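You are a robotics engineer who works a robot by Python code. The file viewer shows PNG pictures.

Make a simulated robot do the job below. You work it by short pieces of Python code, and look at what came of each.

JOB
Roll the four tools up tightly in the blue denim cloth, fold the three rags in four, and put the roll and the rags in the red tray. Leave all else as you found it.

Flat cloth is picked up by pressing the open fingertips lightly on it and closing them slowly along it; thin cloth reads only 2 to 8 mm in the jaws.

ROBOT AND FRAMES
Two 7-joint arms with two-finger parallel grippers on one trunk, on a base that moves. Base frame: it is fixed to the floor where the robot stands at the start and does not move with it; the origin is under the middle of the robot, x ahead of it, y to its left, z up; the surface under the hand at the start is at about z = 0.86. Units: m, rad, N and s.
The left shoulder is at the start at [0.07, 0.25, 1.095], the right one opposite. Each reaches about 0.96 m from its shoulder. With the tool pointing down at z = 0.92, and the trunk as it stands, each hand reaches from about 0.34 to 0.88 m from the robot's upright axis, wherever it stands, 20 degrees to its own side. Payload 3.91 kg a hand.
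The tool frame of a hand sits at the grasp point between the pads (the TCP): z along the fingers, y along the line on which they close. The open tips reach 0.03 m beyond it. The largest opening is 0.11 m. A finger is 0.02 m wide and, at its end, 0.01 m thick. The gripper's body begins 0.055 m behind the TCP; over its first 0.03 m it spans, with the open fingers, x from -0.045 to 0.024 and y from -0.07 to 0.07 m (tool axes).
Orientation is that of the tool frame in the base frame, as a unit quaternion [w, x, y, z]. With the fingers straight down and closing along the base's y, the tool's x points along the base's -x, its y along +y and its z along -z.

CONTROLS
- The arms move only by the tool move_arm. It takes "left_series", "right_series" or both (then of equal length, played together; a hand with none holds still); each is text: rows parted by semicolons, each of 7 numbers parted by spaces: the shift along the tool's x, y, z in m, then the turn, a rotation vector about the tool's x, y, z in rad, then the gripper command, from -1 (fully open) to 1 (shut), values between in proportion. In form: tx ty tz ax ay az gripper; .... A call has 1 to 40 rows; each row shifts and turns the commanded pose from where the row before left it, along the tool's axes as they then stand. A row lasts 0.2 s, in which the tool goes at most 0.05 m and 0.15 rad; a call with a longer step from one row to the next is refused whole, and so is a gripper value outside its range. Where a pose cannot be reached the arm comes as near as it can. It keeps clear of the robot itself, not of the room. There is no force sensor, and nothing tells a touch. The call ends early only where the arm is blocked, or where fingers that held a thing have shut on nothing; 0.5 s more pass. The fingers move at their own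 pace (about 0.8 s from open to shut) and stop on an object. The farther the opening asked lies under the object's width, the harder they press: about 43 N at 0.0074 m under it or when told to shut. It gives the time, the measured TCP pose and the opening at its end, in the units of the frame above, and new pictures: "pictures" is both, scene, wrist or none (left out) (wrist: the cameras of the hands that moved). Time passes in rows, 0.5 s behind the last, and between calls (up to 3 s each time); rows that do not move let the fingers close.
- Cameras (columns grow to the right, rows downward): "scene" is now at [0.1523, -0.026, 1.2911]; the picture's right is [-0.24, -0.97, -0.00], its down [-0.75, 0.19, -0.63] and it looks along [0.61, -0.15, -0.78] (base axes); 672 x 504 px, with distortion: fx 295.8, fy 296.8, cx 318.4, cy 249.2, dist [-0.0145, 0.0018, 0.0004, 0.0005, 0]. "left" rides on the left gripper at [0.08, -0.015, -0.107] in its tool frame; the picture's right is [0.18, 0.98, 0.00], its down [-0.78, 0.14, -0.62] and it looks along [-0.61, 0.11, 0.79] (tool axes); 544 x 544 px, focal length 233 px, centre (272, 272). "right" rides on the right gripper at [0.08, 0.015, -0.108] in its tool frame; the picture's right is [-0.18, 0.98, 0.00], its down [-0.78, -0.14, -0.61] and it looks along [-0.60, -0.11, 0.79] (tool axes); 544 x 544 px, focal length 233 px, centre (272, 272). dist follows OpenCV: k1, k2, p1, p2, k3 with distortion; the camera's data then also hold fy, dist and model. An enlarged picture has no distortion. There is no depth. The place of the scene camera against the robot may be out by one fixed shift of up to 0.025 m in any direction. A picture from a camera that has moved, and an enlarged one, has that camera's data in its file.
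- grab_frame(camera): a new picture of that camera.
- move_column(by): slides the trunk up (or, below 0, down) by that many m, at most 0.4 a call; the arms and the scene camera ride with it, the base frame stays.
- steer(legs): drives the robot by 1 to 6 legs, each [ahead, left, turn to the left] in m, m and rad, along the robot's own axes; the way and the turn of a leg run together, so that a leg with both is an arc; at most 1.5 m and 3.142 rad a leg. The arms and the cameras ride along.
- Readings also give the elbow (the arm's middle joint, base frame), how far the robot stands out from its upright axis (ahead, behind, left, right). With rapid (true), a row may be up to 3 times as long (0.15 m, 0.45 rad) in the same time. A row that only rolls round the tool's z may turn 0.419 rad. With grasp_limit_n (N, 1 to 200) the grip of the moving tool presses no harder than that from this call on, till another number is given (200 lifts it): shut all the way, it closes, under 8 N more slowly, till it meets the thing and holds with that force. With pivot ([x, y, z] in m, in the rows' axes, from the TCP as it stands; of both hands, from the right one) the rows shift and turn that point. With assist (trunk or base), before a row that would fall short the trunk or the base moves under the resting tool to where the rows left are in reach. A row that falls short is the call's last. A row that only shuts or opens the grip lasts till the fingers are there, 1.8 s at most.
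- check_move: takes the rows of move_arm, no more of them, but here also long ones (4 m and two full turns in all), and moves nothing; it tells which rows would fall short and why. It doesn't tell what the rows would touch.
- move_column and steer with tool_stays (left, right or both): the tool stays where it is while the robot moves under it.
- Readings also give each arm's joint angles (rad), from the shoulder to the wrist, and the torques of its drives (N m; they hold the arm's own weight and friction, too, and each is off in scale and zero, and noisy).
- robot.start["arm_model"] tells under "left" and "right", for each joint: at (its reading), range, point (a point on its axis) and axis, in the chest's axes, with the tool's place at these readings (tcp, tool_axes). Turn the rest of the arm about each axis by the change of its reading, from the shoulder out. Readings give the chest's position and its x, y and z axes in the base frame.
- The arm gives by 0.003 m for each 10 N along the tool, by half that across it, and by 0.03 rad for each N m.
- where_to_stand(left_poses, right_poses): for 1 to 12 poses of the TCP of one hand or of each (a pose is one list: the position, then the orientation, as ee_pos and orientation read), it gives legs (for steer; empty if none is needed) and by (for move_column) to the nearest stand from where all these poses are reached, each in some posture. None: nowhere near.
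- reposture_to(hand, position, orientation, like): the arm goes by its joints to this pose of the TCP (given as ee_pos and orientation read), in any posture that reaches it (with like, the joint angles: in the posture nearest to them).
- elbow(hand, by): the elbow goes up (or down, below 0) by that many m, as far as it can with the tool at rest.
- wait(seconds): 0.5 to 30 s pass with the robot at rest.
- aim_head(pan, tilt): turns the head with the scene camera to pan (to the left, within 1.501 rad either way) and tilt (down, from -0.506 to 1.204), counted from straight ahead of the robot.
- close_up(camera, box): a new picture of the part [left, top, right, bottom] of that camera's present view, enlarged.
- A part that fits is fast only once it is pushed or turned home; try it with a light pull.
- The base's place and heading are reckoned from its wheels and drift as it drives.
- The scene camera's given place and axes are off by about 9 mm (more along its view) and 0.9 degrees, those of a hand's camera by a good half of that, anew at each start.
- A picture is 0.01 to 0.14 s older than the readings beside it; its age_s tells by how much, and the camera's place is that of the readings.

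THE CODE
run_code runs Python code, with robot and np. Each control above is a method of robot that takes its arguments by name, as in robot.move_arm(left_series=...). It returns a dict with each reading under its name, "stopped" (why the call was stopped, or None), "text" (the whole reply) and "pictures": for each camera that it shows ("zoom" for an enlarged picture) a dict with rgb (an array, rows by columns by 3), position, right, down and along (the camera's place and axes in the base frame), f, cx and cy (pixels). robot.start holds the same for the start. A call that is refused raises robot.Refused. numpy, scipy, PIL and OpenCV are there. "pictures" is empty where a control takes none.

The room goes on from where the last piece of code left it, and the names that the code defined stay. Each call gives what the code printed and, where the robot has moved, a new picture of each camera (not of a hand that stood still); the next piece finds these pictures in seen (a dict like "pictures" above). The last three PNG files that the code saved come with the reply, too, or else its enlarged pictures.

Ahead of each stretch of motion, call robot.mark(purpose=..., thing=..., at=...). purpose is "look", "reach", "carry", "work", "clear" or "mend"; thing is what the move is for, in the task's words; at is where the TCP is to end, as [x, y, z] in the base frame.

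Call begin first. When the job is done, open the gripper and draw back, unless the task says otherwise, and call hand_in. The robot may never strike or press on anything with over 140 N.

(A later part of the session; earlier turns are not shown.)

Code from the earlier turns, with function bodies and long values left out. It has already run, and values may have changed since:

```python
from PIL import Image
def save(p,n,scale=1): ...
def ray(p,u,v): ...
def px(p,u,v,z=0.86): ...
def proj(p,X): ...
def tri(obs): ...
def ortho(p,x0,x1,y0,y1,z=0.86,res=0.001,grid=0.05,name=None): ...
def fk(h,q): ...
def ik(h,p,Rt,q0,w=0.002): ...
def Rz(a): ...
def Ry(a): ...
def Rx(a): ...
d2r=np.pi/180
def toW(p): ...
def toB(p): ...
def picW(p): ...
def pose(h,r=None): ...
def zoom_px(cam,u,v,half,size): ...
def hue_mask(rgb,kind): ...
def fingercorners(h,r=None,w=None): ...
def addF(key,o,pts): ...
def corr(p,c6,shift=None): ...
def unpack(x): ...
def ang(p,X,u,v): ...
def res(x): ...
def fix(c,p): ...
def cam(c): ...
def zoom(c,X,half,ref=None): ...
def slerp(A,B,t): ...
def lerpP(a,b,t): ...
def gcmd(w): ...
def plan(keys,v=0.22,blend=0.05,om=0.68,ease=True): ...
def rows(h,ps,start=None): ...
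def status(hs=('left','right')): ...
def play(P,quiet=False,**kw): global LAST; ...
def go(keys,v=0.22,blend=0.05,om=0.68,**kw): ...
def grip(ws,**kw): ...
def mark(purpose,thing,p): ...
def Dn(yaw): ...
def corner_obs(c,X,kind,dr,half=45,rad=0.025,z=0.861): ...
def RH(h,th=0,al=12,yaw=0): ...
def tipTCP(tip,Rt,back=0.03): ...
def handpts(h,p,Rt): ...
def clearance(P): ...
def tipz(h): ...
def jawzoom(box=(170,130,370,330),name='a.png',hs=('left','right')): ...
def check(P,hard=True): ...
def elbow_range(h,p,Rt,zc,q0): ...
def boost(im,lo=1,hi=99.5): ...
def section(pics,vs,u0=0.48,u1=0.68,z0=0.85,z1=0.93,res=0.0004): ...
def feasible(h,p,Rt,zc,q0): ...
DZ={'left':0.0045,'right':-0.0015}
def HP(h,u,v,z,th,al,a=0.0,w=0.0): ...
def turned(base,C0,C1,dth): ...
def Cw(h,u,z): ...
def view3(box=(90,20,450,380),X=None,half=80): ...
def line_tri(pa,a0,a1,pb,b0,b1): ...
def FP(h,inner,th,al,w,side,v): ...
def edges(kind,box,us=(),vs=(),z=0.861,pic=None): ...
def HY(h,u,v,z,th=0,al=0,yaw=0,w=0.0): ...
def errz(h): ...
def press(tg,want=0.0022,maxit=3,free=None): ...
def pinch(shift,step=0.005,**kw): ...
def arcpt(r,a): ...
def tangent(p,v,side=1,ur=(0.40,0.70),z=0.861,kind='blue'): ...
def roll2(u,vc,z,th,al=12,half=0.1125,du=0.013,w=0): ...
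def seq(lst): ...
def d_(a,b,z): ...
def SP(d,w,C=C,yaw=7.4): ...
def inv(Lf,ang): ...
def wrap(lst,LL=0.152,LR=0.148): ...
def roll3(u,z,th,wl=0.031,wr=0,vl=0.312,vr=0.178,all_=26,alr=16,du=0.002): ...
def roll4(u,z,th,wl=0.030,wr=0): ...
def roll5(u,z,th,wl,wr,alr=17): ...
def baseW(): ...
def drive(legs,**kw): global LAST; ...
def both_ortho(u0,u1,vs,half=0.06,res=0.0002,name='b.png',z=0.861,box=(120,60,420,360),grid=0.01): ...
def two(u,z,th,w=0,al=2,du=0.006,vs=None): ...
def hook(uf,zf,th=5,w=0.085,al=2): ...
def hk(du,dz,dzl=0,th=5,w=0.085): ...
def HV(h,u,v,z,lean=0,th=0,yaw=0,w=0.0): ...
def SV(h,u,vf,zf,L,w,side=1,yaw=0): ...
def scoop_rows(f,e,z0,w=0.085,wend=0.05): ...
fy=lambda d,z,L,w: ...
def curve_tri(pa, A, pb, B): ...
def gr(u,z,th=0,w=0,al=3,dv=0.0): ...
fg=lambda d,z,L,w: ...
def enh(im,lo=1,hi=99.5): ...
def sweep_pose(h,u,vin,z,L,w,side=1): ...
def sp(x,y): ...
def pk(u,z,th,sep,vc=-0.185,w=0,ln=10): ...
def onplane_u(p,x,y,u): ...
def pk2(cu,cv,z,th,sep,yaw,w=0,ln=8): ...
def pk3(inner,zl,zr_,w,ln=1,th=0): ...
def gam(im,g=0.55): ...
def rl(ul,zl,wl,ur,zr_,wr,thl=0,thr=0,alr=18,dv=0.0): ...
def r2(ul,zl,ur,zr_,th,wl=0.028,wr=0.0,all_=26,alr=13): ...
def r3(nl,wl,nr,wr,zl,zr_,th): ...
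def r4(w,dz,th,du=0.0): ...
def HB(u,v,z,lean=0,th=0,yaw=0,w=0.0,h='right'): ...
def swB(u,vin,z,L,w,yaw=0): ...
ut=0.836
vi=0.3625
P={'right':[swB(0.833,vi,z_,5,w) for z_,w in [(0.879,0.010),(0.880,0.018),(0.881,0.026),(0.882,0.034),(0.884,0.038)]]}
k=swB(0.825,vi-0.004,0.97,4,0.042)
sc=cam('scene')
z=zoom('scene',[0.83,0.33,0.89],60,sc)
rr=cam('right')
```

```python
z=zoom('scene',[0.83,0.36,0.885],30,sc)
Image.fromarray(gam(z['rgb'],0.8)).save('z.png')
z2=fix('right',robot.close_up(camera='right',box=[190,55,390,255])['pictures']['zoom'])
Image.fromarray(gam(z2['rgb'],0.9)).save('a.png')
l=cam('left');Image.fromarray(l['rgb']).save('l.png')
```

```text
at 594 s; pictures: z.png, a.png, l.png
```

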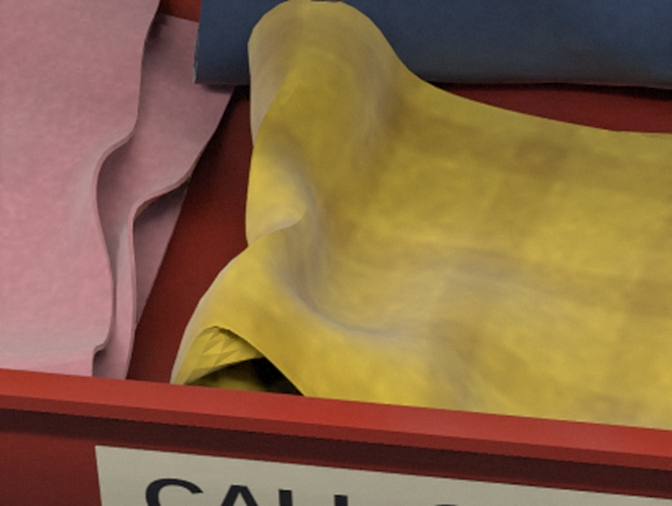

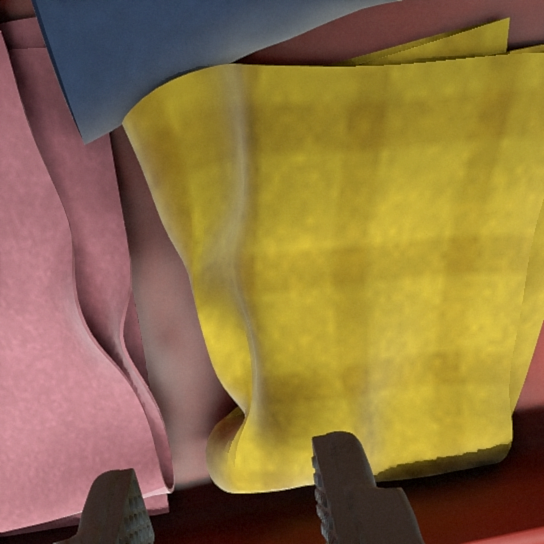

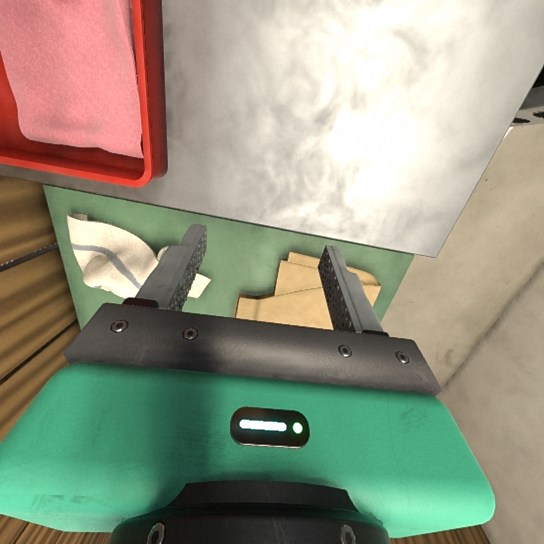

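```python
print(tri([(z,305,2),(z2,195,70)]), tri([(z,220,328),(z2,240,492)]))
def HS(u,v,z,lean,yaw,w):
    Rt=Rx(-lean*d2r)@Rz(yaw*d2r)@Dn(-180);return (tipTCP([u,v,z+DZ['right']],Rt),Rt,w)
for yw in (-90,90):
    keys=[HS(0.83,0.335,0.93,10,yw,0.055),HS(0.83,0.33,0.882,10,yw,0.055),HS(0.83,0.388,0.880,10,yw,0.055),HS(0.83,0.395,0.93,8,yw,0.055)]
    P=plan({'right':keys},v=[0.15,0.1,0.06,0.1],blend=0.01,om=1.2)
    print(yw,len(P['right']),keys[0][1][:,0])
    try: print(check(P))
    except Exception as e: print(e)
```

```text
(array([0.8994, 0.3733, 0.9004]), [np.float64(0.007422242494337844), np.float64(0.007422242494337833)]) (array([0.7842, 0.3772, 0.9052]), [np.float64(0.002323448661745883), np.float64(0.0023234486617458015)])
-90 17 [ 0.     -0.9848  0.1736]
True
90 17 [ 0.      0.9848 -0.1736]
True
at 594 s; pictures: scene
```

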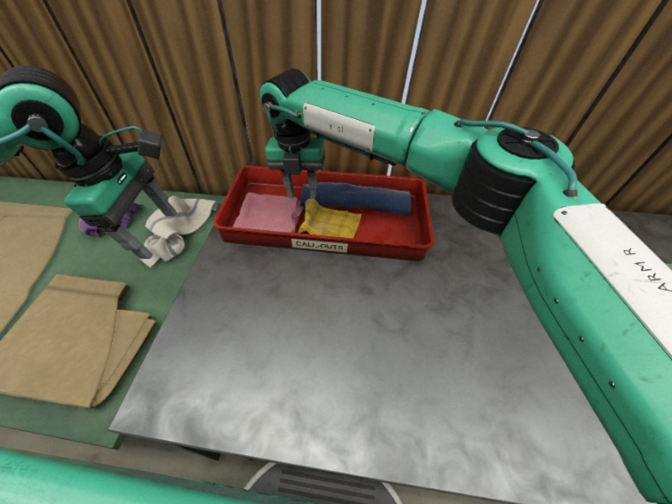

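```python
yw=90
keys=[HS(0.83,0.333,0.925,10,yw,0.05),HS(0.83,0.33,0.881,10,yw,0.05),HS(0.83,0.386,0.879,10,yw,0.05)]
P=plan({'right':keys},v=[0.15,0.1,0.05],blend=[0.02,0.008]);check(P)
mark('work','folded yellow rag',keys[-1][0])
r=play(P)
print(errz('right'),tipz('right'))
sc=cam('scene');z=zoom('scene',[0.83,0.34,0.89],50,sc)
Image.fromarray(gam(z['rgb'],0.8)).save('z.png')
```

```text
rows 20 t 598.3
right p [0.8295 0.3925 0.9055] err mm [-0.5  1.2 -1.5] rot [-0.006  0.001 -0.001] w 0.0496 q [ 1.47 -0.3  -1.72  0.65 -1.63  1.56 -0.62] tq [28.1 -1.1  3.4  1.   0.2  0.4  0. ]
-0.001544232590366068 [0.8294 0.3871 0.876 ]
at 598 s; pictures: scene, right, z.png
```

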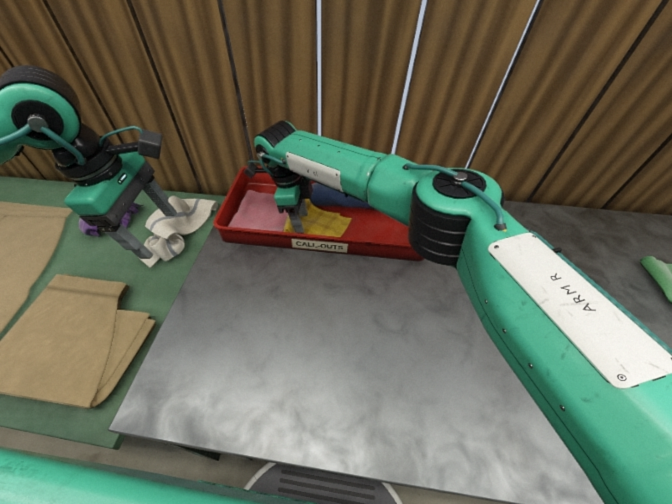

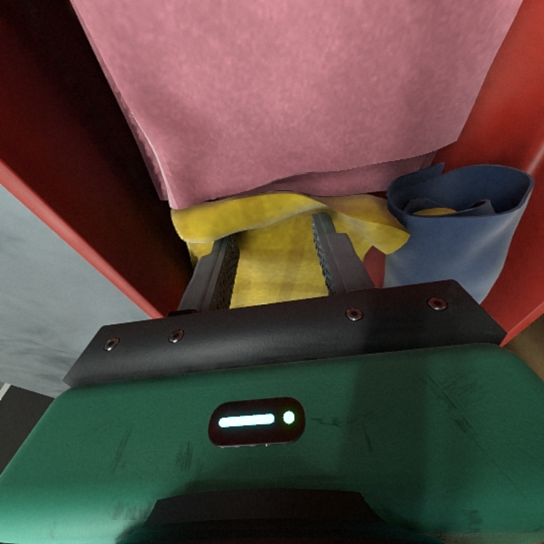

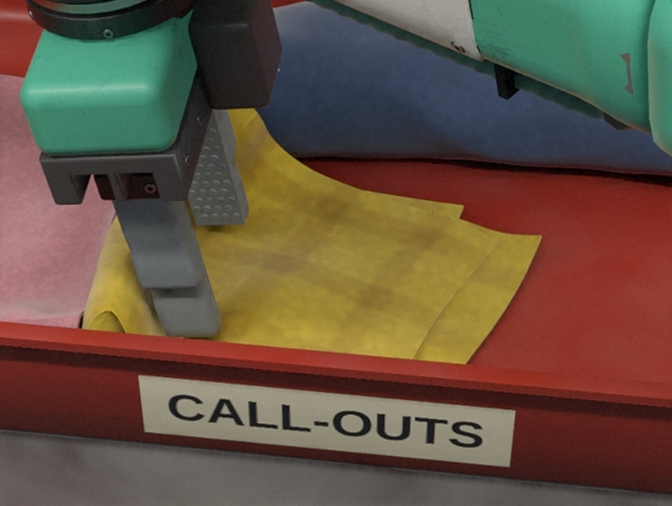

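```python
z2=fix('right',robot.close_up(camera='right',box=[150,110,450,410])['pictures']['zoom'])
Image.fromarray(gam(z2['rgb'],0.8)).save('a.png')
z=zoom('scene',[0.81,0.39,0.885],28,sc)
Image.fromarray(gam(z['rgb'],0.8)).save('z.png')
z3=fix('right',robot.close_up(camera='right',box=[375,130,544,299])['pictures']['zoom'])
Image.fromarray(gam(z3['rgb'],0.6)).save('b.png')
```

```text
at 598 s; pictures: a.png, z.png, b.png
```

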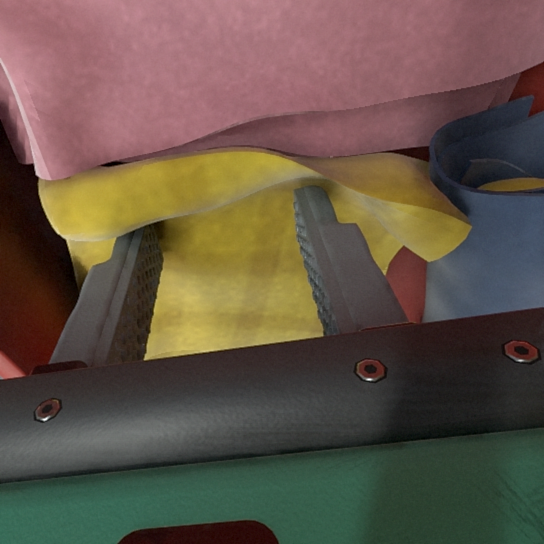

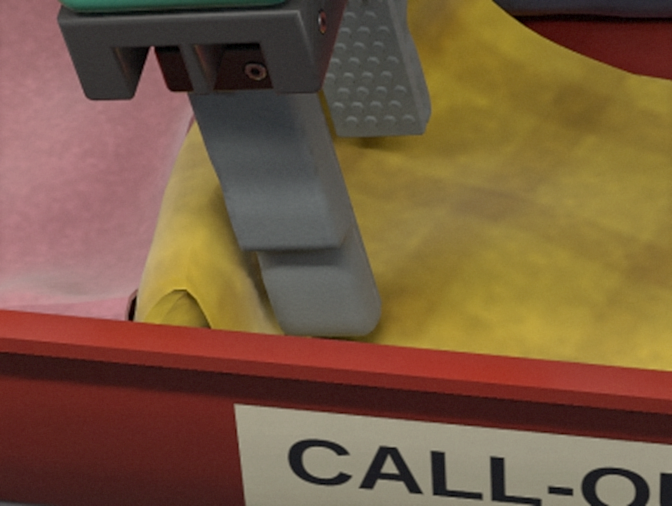

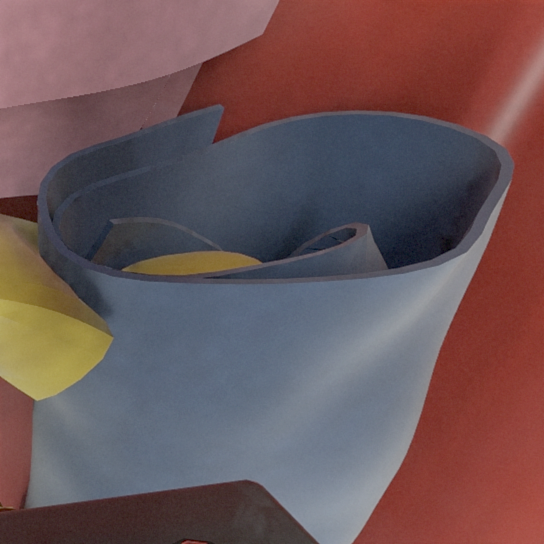

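```python
keys=[HS(0.83,0.398,0.889,9,yw,0.05),HS(0.83,0.408,0.90,7,yw,0.05),HS(0.828,0.405,0.945,4,yw,0.05)]
P=plan({'right':keys},v=[0.04,0.05,0.1],blend=[0.006,0.008]);check(P)
mark('work','folded yellow rag',keys[-1][0])
r=play(P)
sc=cam('scene');z=zoom('scene',[0.83,0.35,0.89],50,sc)
Image.fromarray(gam(z['rgb'],0.8)).save('z.png')
rr=cam('right')
ortho(rr,0.72,0.98,0.2,0.52,0.875,0.0004,0.05,'o.png')
```

```text
rows 7 t 600.2
right p [0.8281 0.4083 0.9719] err mm [ 0.1  1.2 -1.5] rot [-0.008  0.002 -0.001] w 0.0496 q [ 1.56 -0.26 -1.64  0.73 -1.57  1.58 -0.59] tq [28.6  0.1  4.4  0.4  0.4  0.4 -0.1]
at 600 s; pictures: scene, right, z.png, o.png
```

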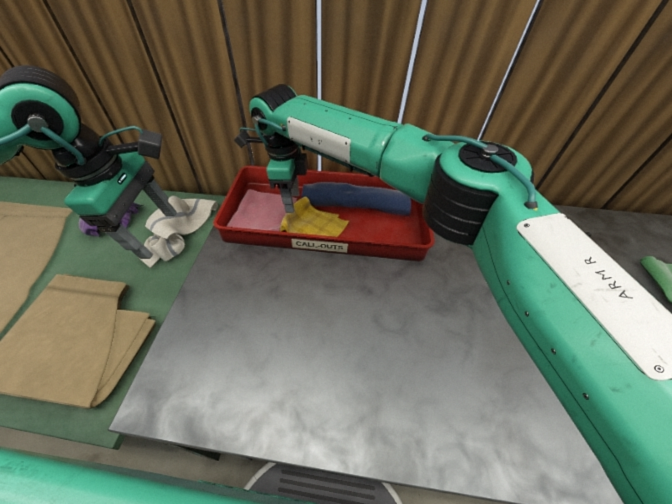

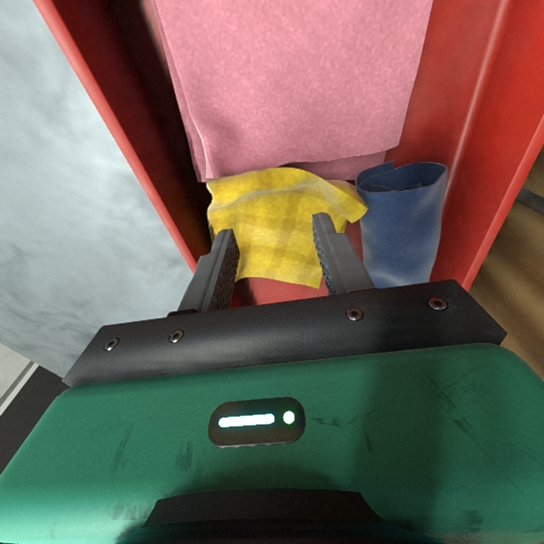

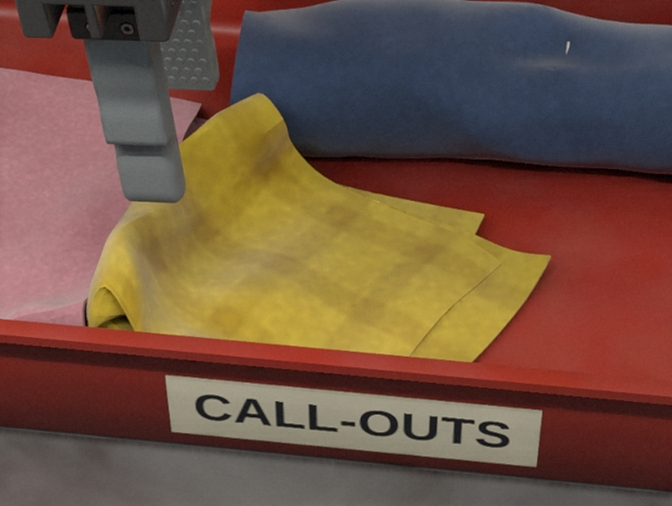

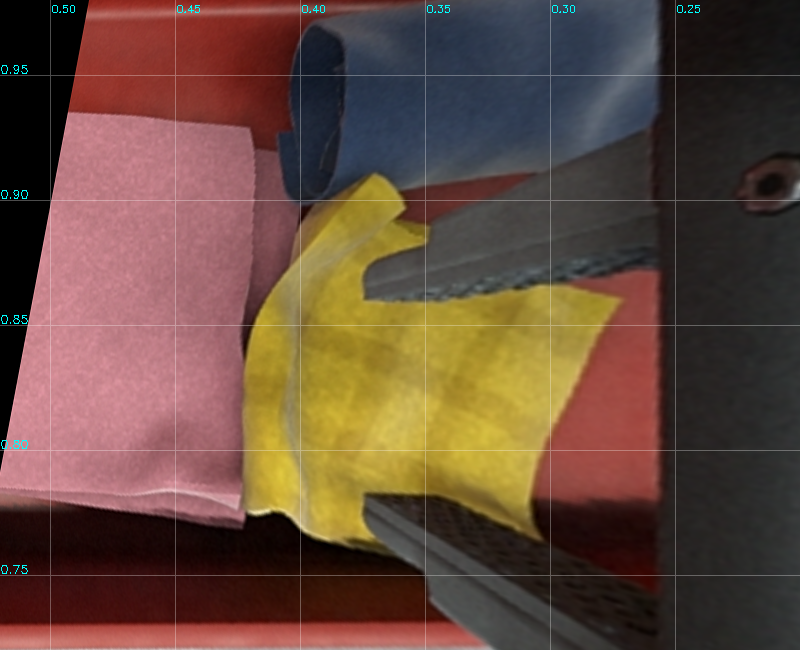

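```python
z=zoom('scene',[0.84,0.42,0.88],75,sc)
Image.fromarray(gam(z['rgb'],0.8)).save('z.png')
z2=fix('right',robot.close_up(camera='right',box=[185,120,395,330])['pictures']['zoom'])
Image.fromarray(gam(z2['rgb'],0.9)).save('a.png')
l=cam('left');ortho(l,0.72,0.95,0.40,0.62,0.872,0.0004,0.05,'o.png')
```

```text
at 600 s; pictures: z.png, a.png, o.png
```

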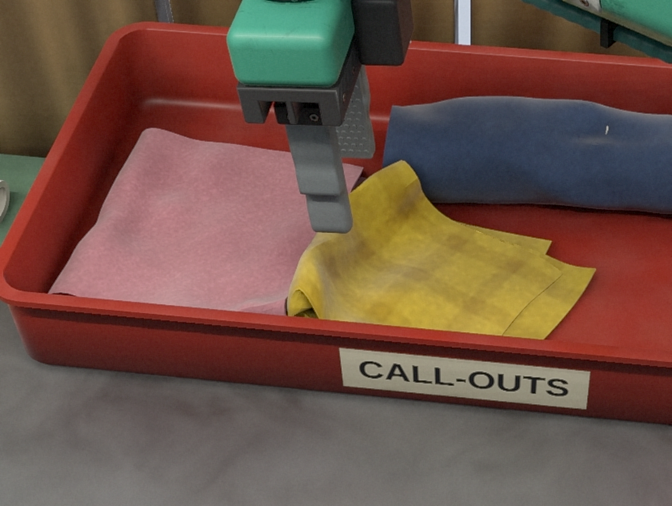

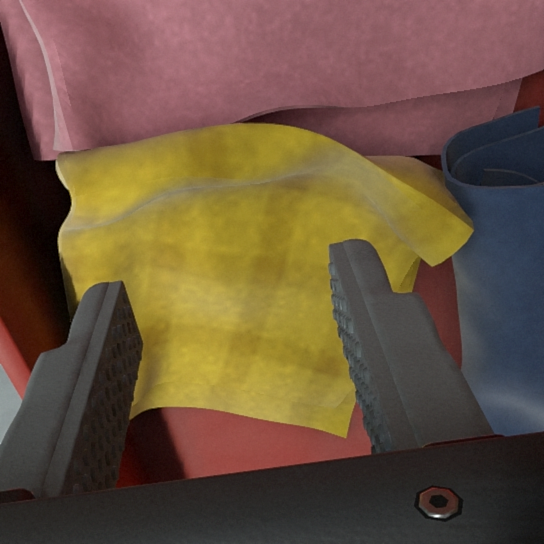

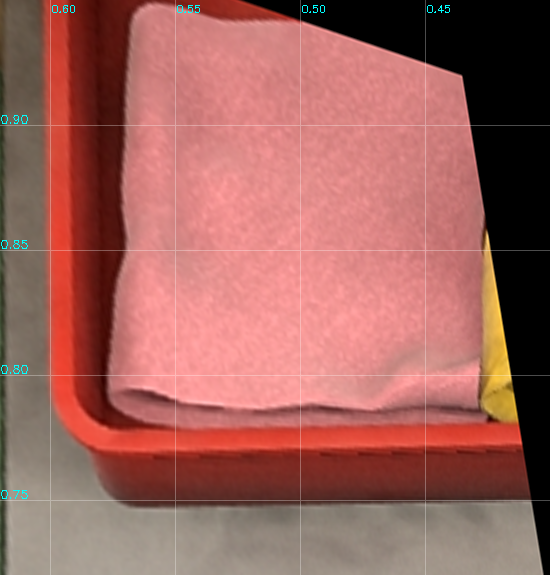

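```python
zs_=zoom('scene',[0.83,0.38,0.89],36,sc)
Image.fromarray(gam(zs_['rgb'],0.8)).save('z.png')
# far corner of the spine, and the top layer's far right corner as a check
print(tri([(z,403,160),(z2,474,232)]))
print(tri([(z,596,269),(z2,347,438)]))
print(px(z,596,269,0.87),px(z2,347,438,0.87))
print(px(z,551,240,0.868),px(z,563,273,0.872))
print(onplane_u(z,296,283,0.775),onplane_u(z,318,238,0.82))
print(z2['position'],z['position'])
```

```text
(array([0.8981, 0.3909, 0.9084]), [np.float64(0.0017721156916296328), np.float64(0.0017721156916295764)])
(array([0.8601, 0.2718, 0.8738]), [np.float64(0.0024194105676519245), np.float64(0.002419410567651938)])
[0.861 0.273 0.87 ] [0.862  0.2646 0.87  ]
[0.8839 0.3015 0.868 ] [0.8529 0.2916 0.872 ]
[0.775  0.4264 0.9208] [0.82   0.4255 0.9115]
[0.8416 0.4873 1.0699] [0.3012 0.2676 1.4064]
at 600 s; pictures: z.png
```

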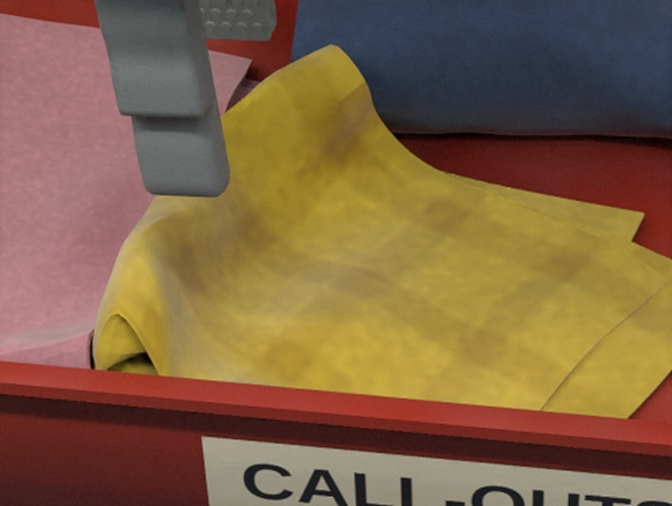

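```python
keys=[HS(0.83,0.365,0.925,6,90,0.076),HS(0.83,0.36,0.897,6,92,0.076),HS(0.83,0.40,0.897,6,100,0.076),HS(0.83,0.425,0.889,5,102,0.076)]
P=plan({'right':keys},v=[0.1,0.08,0.05,0.04],blend=[0.012,0.008,0.01]);print(check(P))
Rt=keys[-1][1];print(Rt[:,1], tipz('right'))
mark('mend','folded yellow rag',keys[-1][0])
r=play(P)
print(errz('right'),tipz('right'))
sc=cam('scene');z=zoom('scene',[0.83,0.38,0.89],50,sc)
Image.fromarray(gam(z['rgb'],0.8)).save('z.png')
z2=fix('right',robot.close_up(camera='right',box=[130,90,450,410])['pictures']['zoom'])
Image.fromarray(gam(z2['rgb'],0.9)).save('a.png')
```

```text
True
[ 0.9781  0.2071 -0.0181] [0.8281 0.406  0.942 ]
rows 12 t 603.8
right p [0.8291 0.4287 0.9152] err mm [-0.9  1.1 -2.2] rot [-0.005  0.001 -0.005] w 0.0754 q [ 1.47 -0.37 -1.69  0.54 -1.61  1.52 -0.86] tq [28.1 -1.   3.1  1.2  0.2  0.3  0. ]
-0.002185840942752204 [0.829  0.426  0.8853]
at 604 s; pictures: scene, right, z.png, a.png
```

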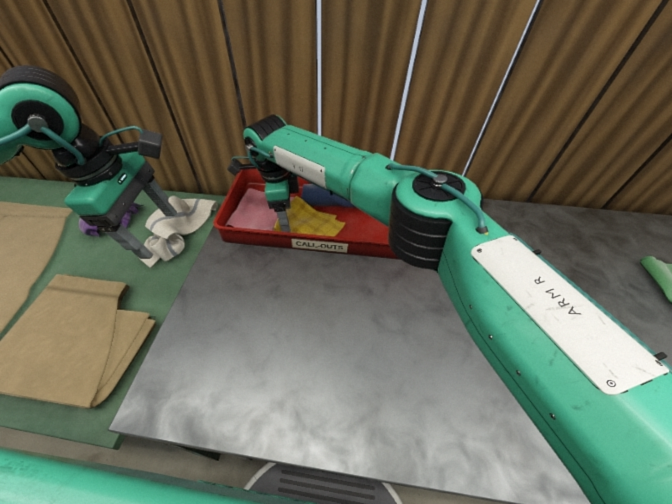

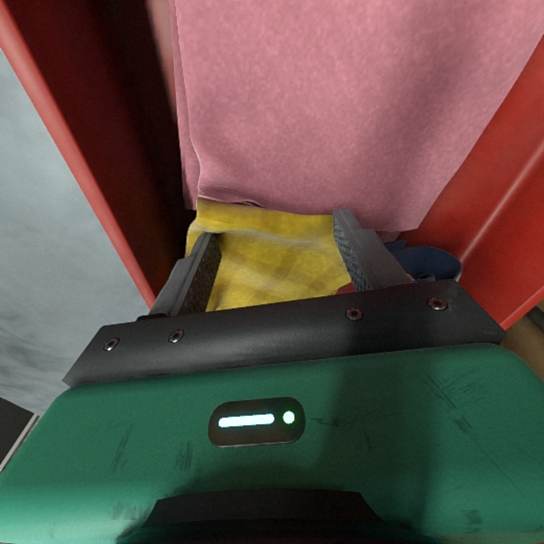

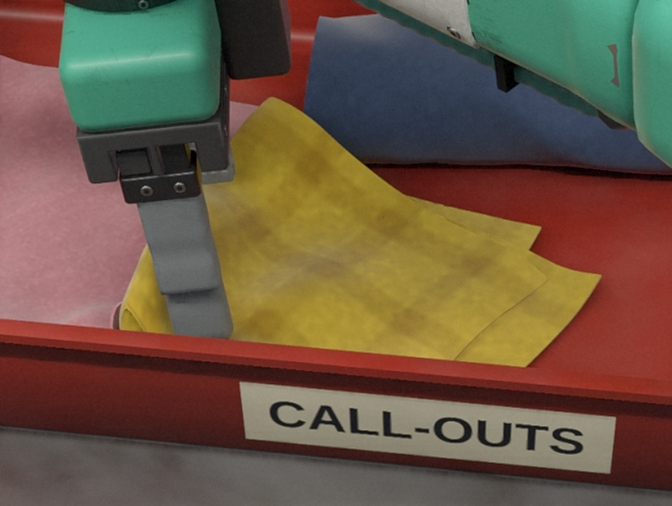

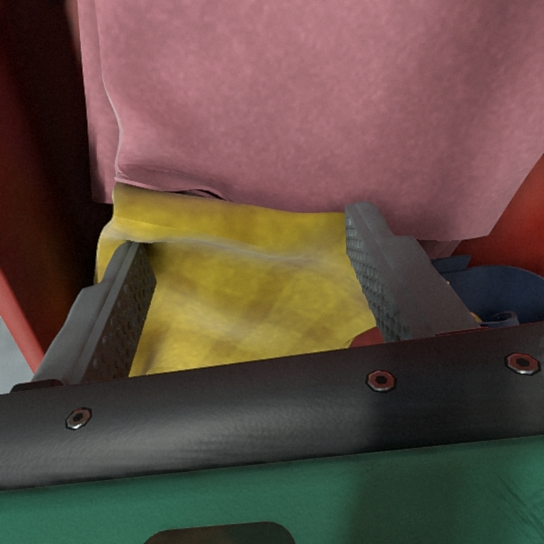

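```python
keys=[HS(0.83,0.423,0.91,5,102,0.076),HS(0.82,0.40,0.975,2,90,0.07)]
mark('clear','folded yellow rag',keys[-1][0])
r=go({'right':keys},v=[0.07,0.14],blend=0.012)
sc=cam('scene');z=zoom('scene',[0.84,0.42,0.88],70,sc)
Image.fromarray(gam(z['rgb'],0.8)).save('z.png')
rr=cam('right')
ortho(rr,0.72,0.99,0.2,0.56,0.875,0.0004,0.05,'o.png')
```

```text
rows 6 t 605.7
right p [0.8188 0.4015 1.0016] err mm [-1.2  0.5 -1.9] rot [-0.002 -0.     0.   ] w 0.0695 q [ 1.6  -0.19 -1.61  0.86 -1.55  1.58 -0.53] tq [28.1  0.6  5.2  0.3  0.3  0.4 -0.1]
at 606 s; pictures: scene, right, z.png, o.png
```

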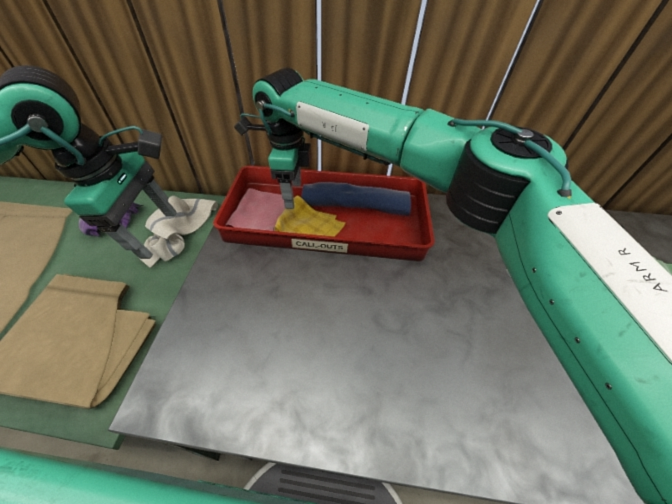

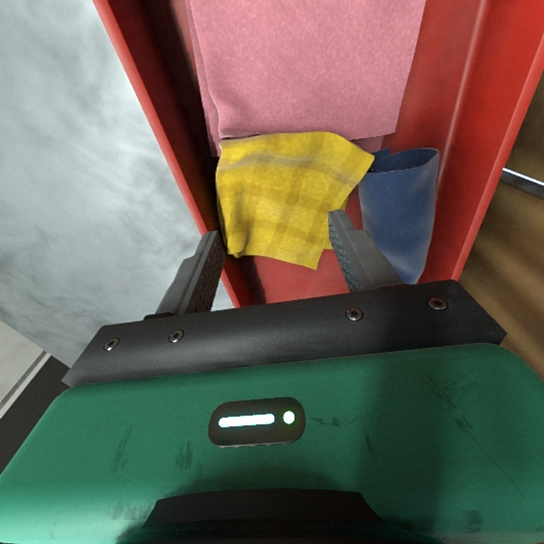

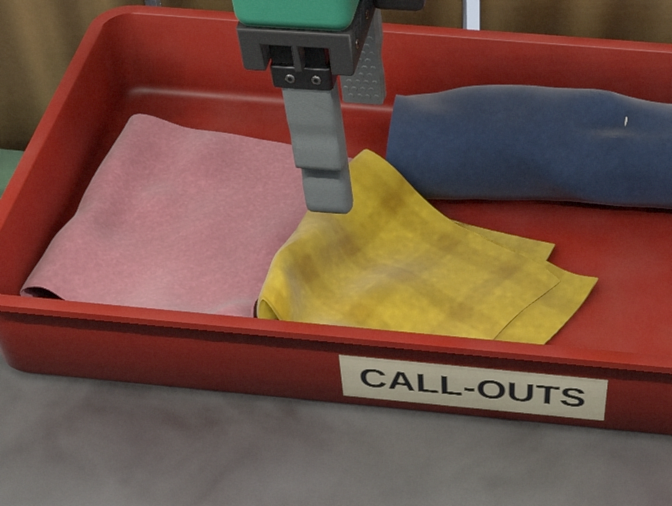

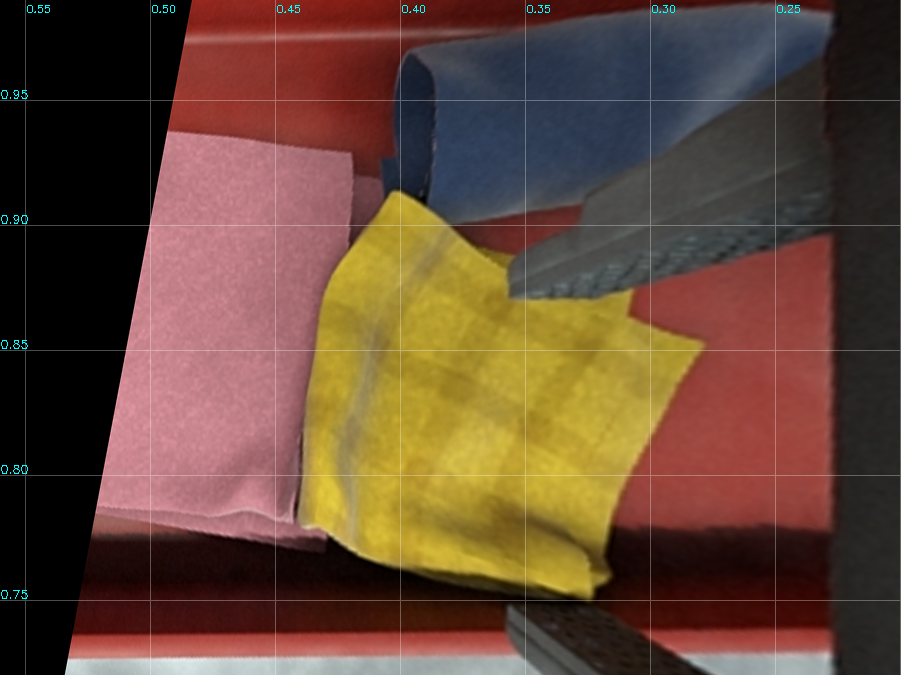

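```python
l=cam('left')
zl=zoom('left',[0.80,0.47,0.885],45,l);Image.fromarray(gam(zl['rgb'],1.1)).save('l.png')
z2=fix('right',robot.close_up(camera='right',box=[200,100,400,300])['pictures']['zoom'])
Image.fromarray(gam(z2['rgb'],1.0)).save('a.png')
z=zoom('scene',[0.82,0.42,0.885],34,sc)
Image.fromarray(gam(z['rgb'],0.8)).save('z.png')
```

```text
at 606 s; pictures: l.png, a.png, z.png
```

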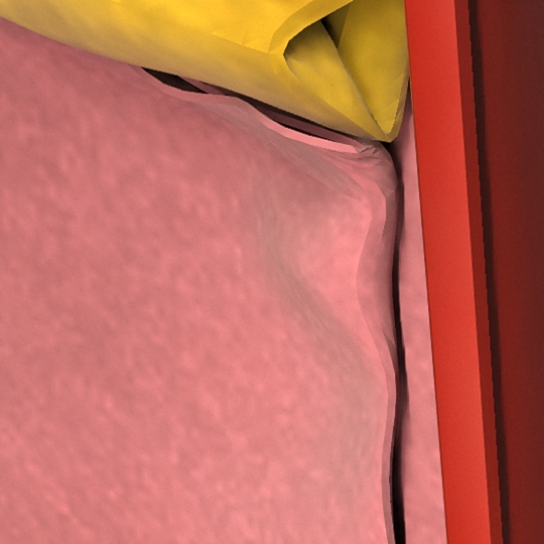

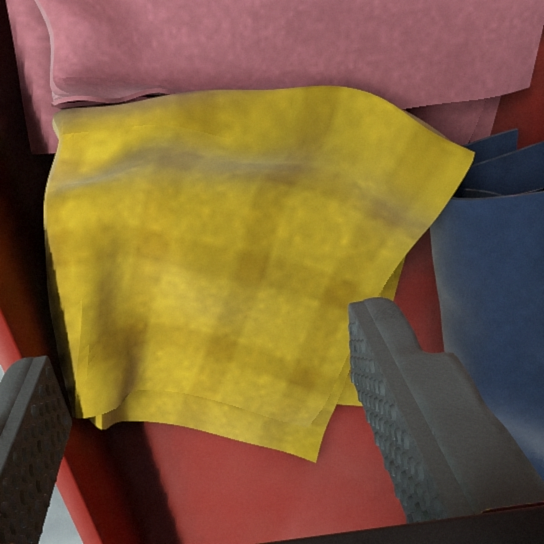

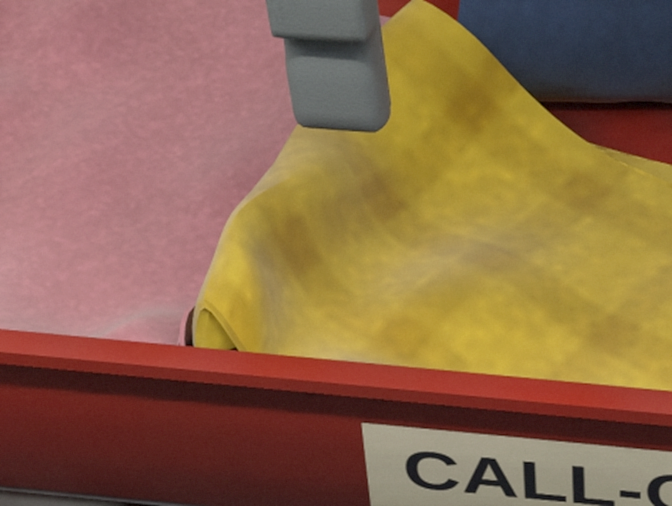

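```python
print('y corner',tri([(zl,388,141),(z2,54,122)]))
print('y top',tri([(zl,285,52),(z,205,308)]))
print('pink corner',tri([(zl,362,150),(z2,52,103)]))
print('pink edge',tri([(zl,141,68),(z2,175,93)]))
print('far corner',tri([(z2,474,152),(z,416,0)]))
for xy in [(100,112),(175,93),(260,89),(340,86),(410,110)]:
    print(xy,px(z2,*xy,0.895),px(z2,*xy,0.88))
```

```text
y corner (array([0.7812, 0.4426, 0.8791]), [np.float64(0.004034917321832857), np.float64(0.004034917321832898)])
y top (array([0.7824, 0.4446, 0.9024]), [np.float64(0.001061185364335592), np.float64(0.001061185364335462)])
pink corner (array([0.7832, 0.4471, 0.8836]), [np.float64(0.0026588975204207463), np.float64(0.0026588975204207307)])
pink edge (array([0.8205, 0.4426, 0.8836]), [np.float64(0.0026682025848945735), np.float64(0.0026682025848945514)])
far corner (array([0.9017, 0.4147, 0.9051]), [np.float64(0.002156306963057248), np.float64(0.0021563069630571056)])
(100, 112) [0.7984 0.4412 0.895 ] [0.7959 0.4387 0.88  ]
(175, 93) [0.8209 0.4419 0.895 ] [0.82   0.4393 0.88  ]
(260, 89) [0.8449 0.4383 0.895 ] [0.8459 0.4355 0.88  ]
(340, 86) [0.8675 0.4347 0.895 ] [0.87   0.4317 0.88  ]
(410, 110) [0.8873 0.4248 0.895 ] [0.8913 0.421  0.88  ]
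at 606 s; pictures: none, as the robot has not moved
```

```python
keys=[HS(0.836,0.458,0.925,-4,85,0.055),HS(0.836,0.458,0.892,-4,84,0.055),HS(0.836,0.432,0.890,-4,87,0.055),HS(0.834,0.408,0.884,-3,92,0.055)]
P=plan({'right':keys},v=[0.12,0.06,0.04,0.04],blend=[0.012,0.005,0.008]);print(check(P))
mark('mend','folded yellow rag',HS(0.832,0.385,0.877,-3,94,0.055)[0])
r=play(P)
print(errz('right'),tipz('right'))
sc=cam('scene');z=zoom('scene',[0.83,0.38,0.89],55,sc)
Image.fromarray(gam(z['rgb'],0.8)).save('z.png')
z2=fix('right',robot.close_up(camera='right',box=[130,90,450,410])['pictures']['zoom'])
Image.fromarray(gam(z2['rgb'],0.9)).save('a.png')
```

```text
True
rows 13 t 608.7
right p [0.833  0.4067 0.9101] err mm [-1.   0.3 -2.4] rot [-0.003  0.004 -0.001] w 0.0555 q [ 1.46 -0.2  -1.64  0.76 -1.58  1.42 -0.64] tq [28.4 -0.7  4.3  1.3  0.3  0.3  0. ]
-0.0023588860426370095 [0.8329 0.4082 0.8801]
at 609 s; pictures: scene, right, z.png, a.png
```

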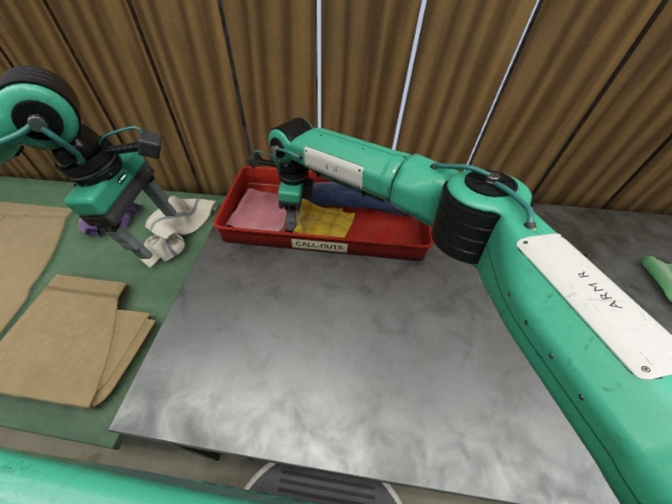

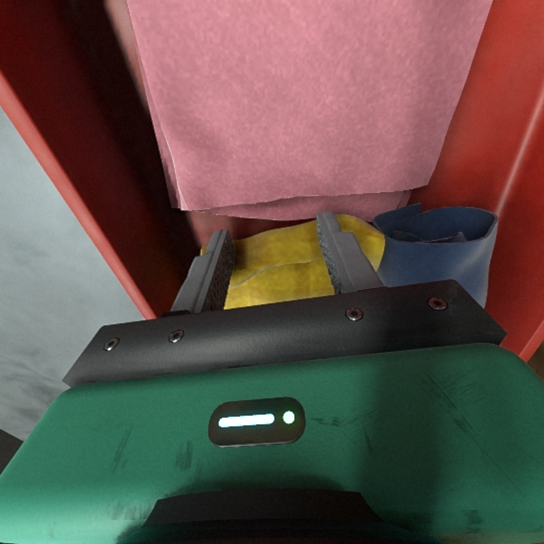

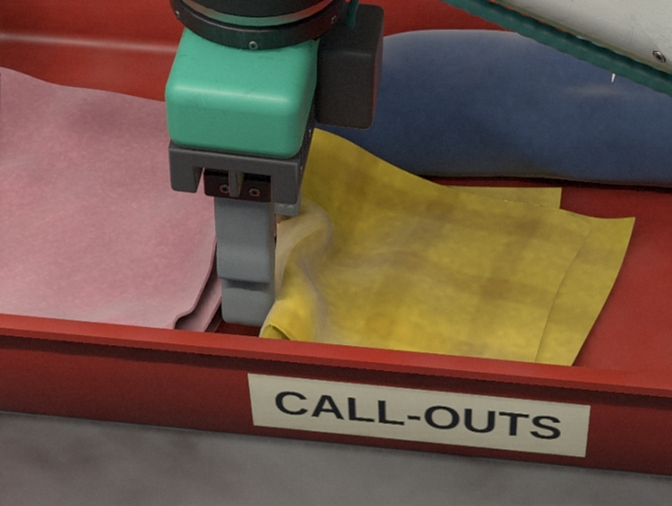

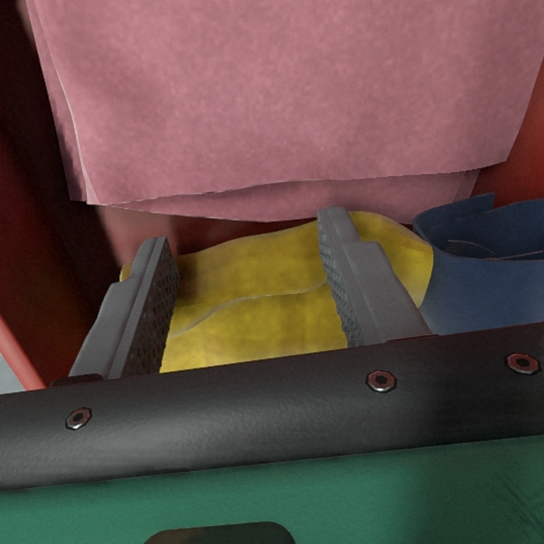

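```python
print(px(z,560,188,0.868),px(z,635,218,0.87),px(z,590,222,0.872),px(z,573,362,0.87))
z=zoom('scene',[0.83,0.39,0.885],28,sc)
Image.fromarray(gam(z['rgb'],0.8)).save('z.png')
z2=fix('right',robot.close_up(camera='right',box=[190,170,410,330])['pictures']['zoom'])
Image.fromarray(gam(z2['rgb'],0.8)).save('a.png')
rr=cam('right');ortho(rr,0.74,0.95,0.30,0.48,0.875,0.0003,0.05,'o.png')
```

```text
[0.91   0.2941 0.868 ] [0.893  0.2597 0.87  ] [0.8855 0.2789 0.872 ] [0.8036 0.2787 0.87  ]
at 609 s; pictures: z.png, a.png, o.png
```

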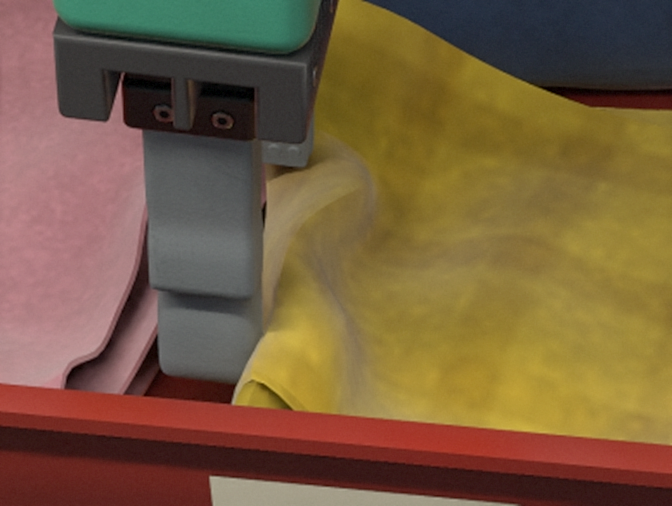

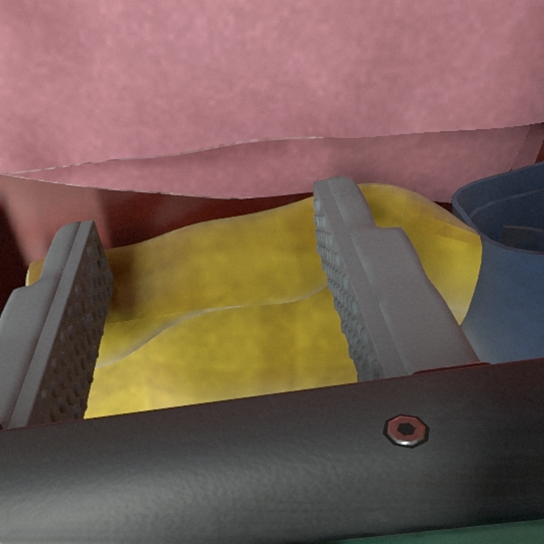

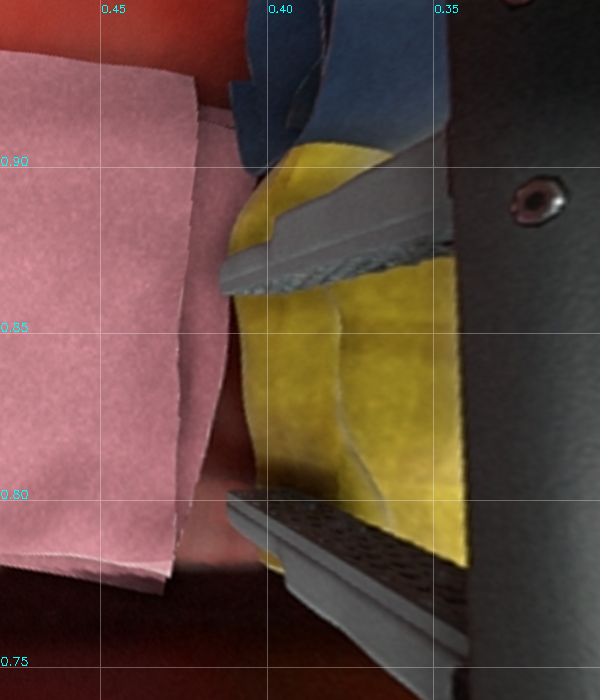

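```python
keys=[HS(0.831,0.39,0.880,-3,91,0.055),HS(0.831,0.397,0.895,-2,91,0.055),HS(0.825,0.395,0.955,0,88,0.055)]
P=plan({'right':keys},v=[0.04,0.05,0.12],blend=[0.002,0.008]);print(check(P))
r=play(P)
sc=cam('scene');z=zoom('scene',[0.84,0.38,0.88],65,sc)
Image.fromarray(gam(z['rgb'],0.8)).save('z.png')
rr=cam('right')
ortho(rr,0.72,0.99,0.2,0.52,0.875,0.0004,0.05,'o.png')
```

```text
True
rows 8 t 610.9
right p [0.8238 0.3955 0.9818] err mm [-1.2  0.5 -1.7] rot [-0.004 -0.001  0.004] w 0.0555 q [ 1.57 -0.16 -1.61  0.87 -1.55  1.53 -0.51] tq [28.8 -0.3  5.4  0.1  0.3  0.4  0. ]
at 611 s; pictures: scene, right, z.png, o.png
```

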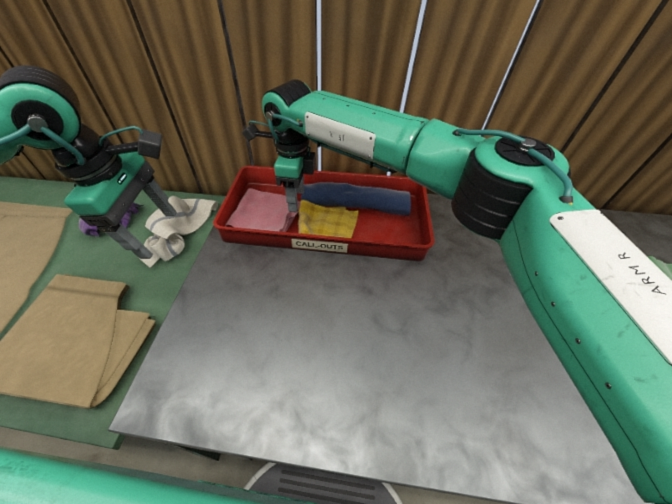

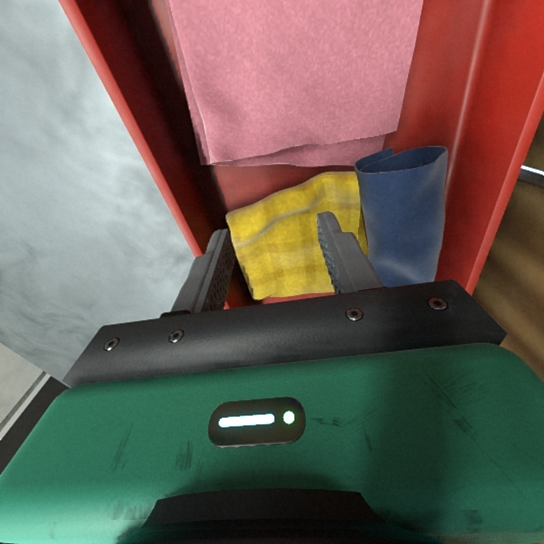

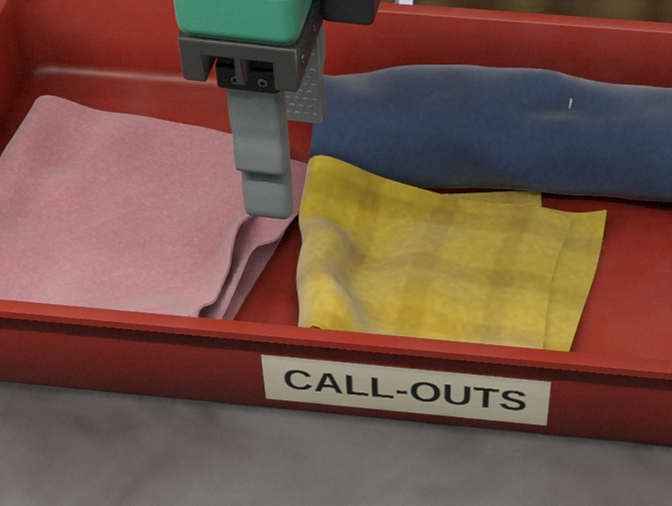

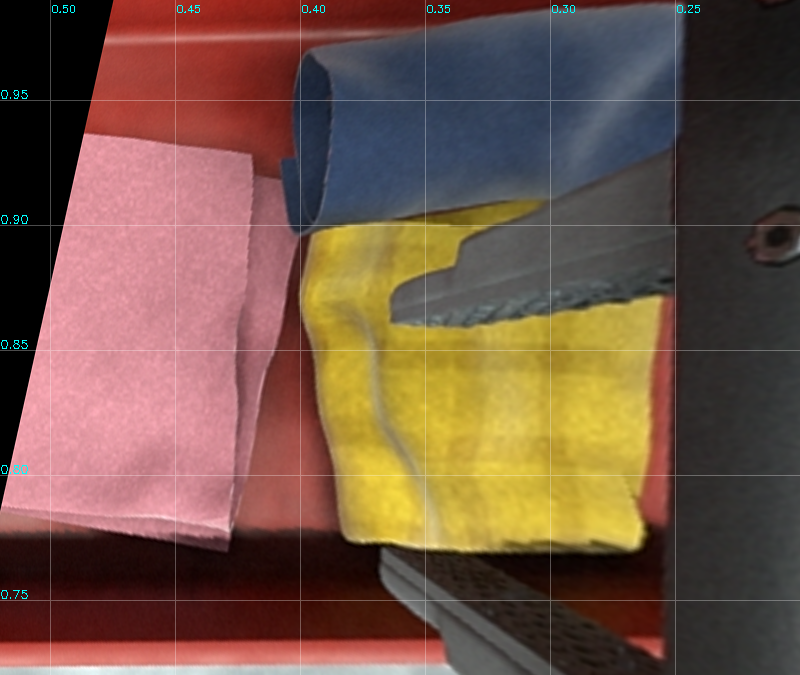

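```python
ug=0.77
keys=[HS(0.80,0.30,0.99,0,75,0.055),HS(0.77,-0.25,0.98,2,10,0.05),swB(ug,-0.450,0.905,4.5,0.05)]
P=plan({'right':keys},v=[0.2,0.23,0.18],blend=[0.05,0.1]);print(check(P))
mark('reach','folded green rag',swB(ug,-0.450,0.86,4.5,0.05)[0])
r=play(P)
rr=cam('right')
ortho(rr,0.66,0.88,-0.60,-0.34,0.872,0.0004,0.05,'o.png')
sc=cam('scene');z=zoom('scene',[0.85,0.33,0.88],120,sc)
Image.fromarray(gam(z['rgb'],0.8)).save('z.png')
```

```text
True
rows 21 t 615.8
right p [ 0.7684 -0.4244  0.9367] err mm [-1.6 -1.7  1.3] rot [-0.006  0.002  0.002] w 0.0496 q [ 1.51  1.14 -1.66  1.05 -1.61  1.42 -0.09] tq [20.   1.5  6.1  0.5  0.3  0.4 -0. ]
at 616 s; pictures: scene, right, o.png, z.png
```

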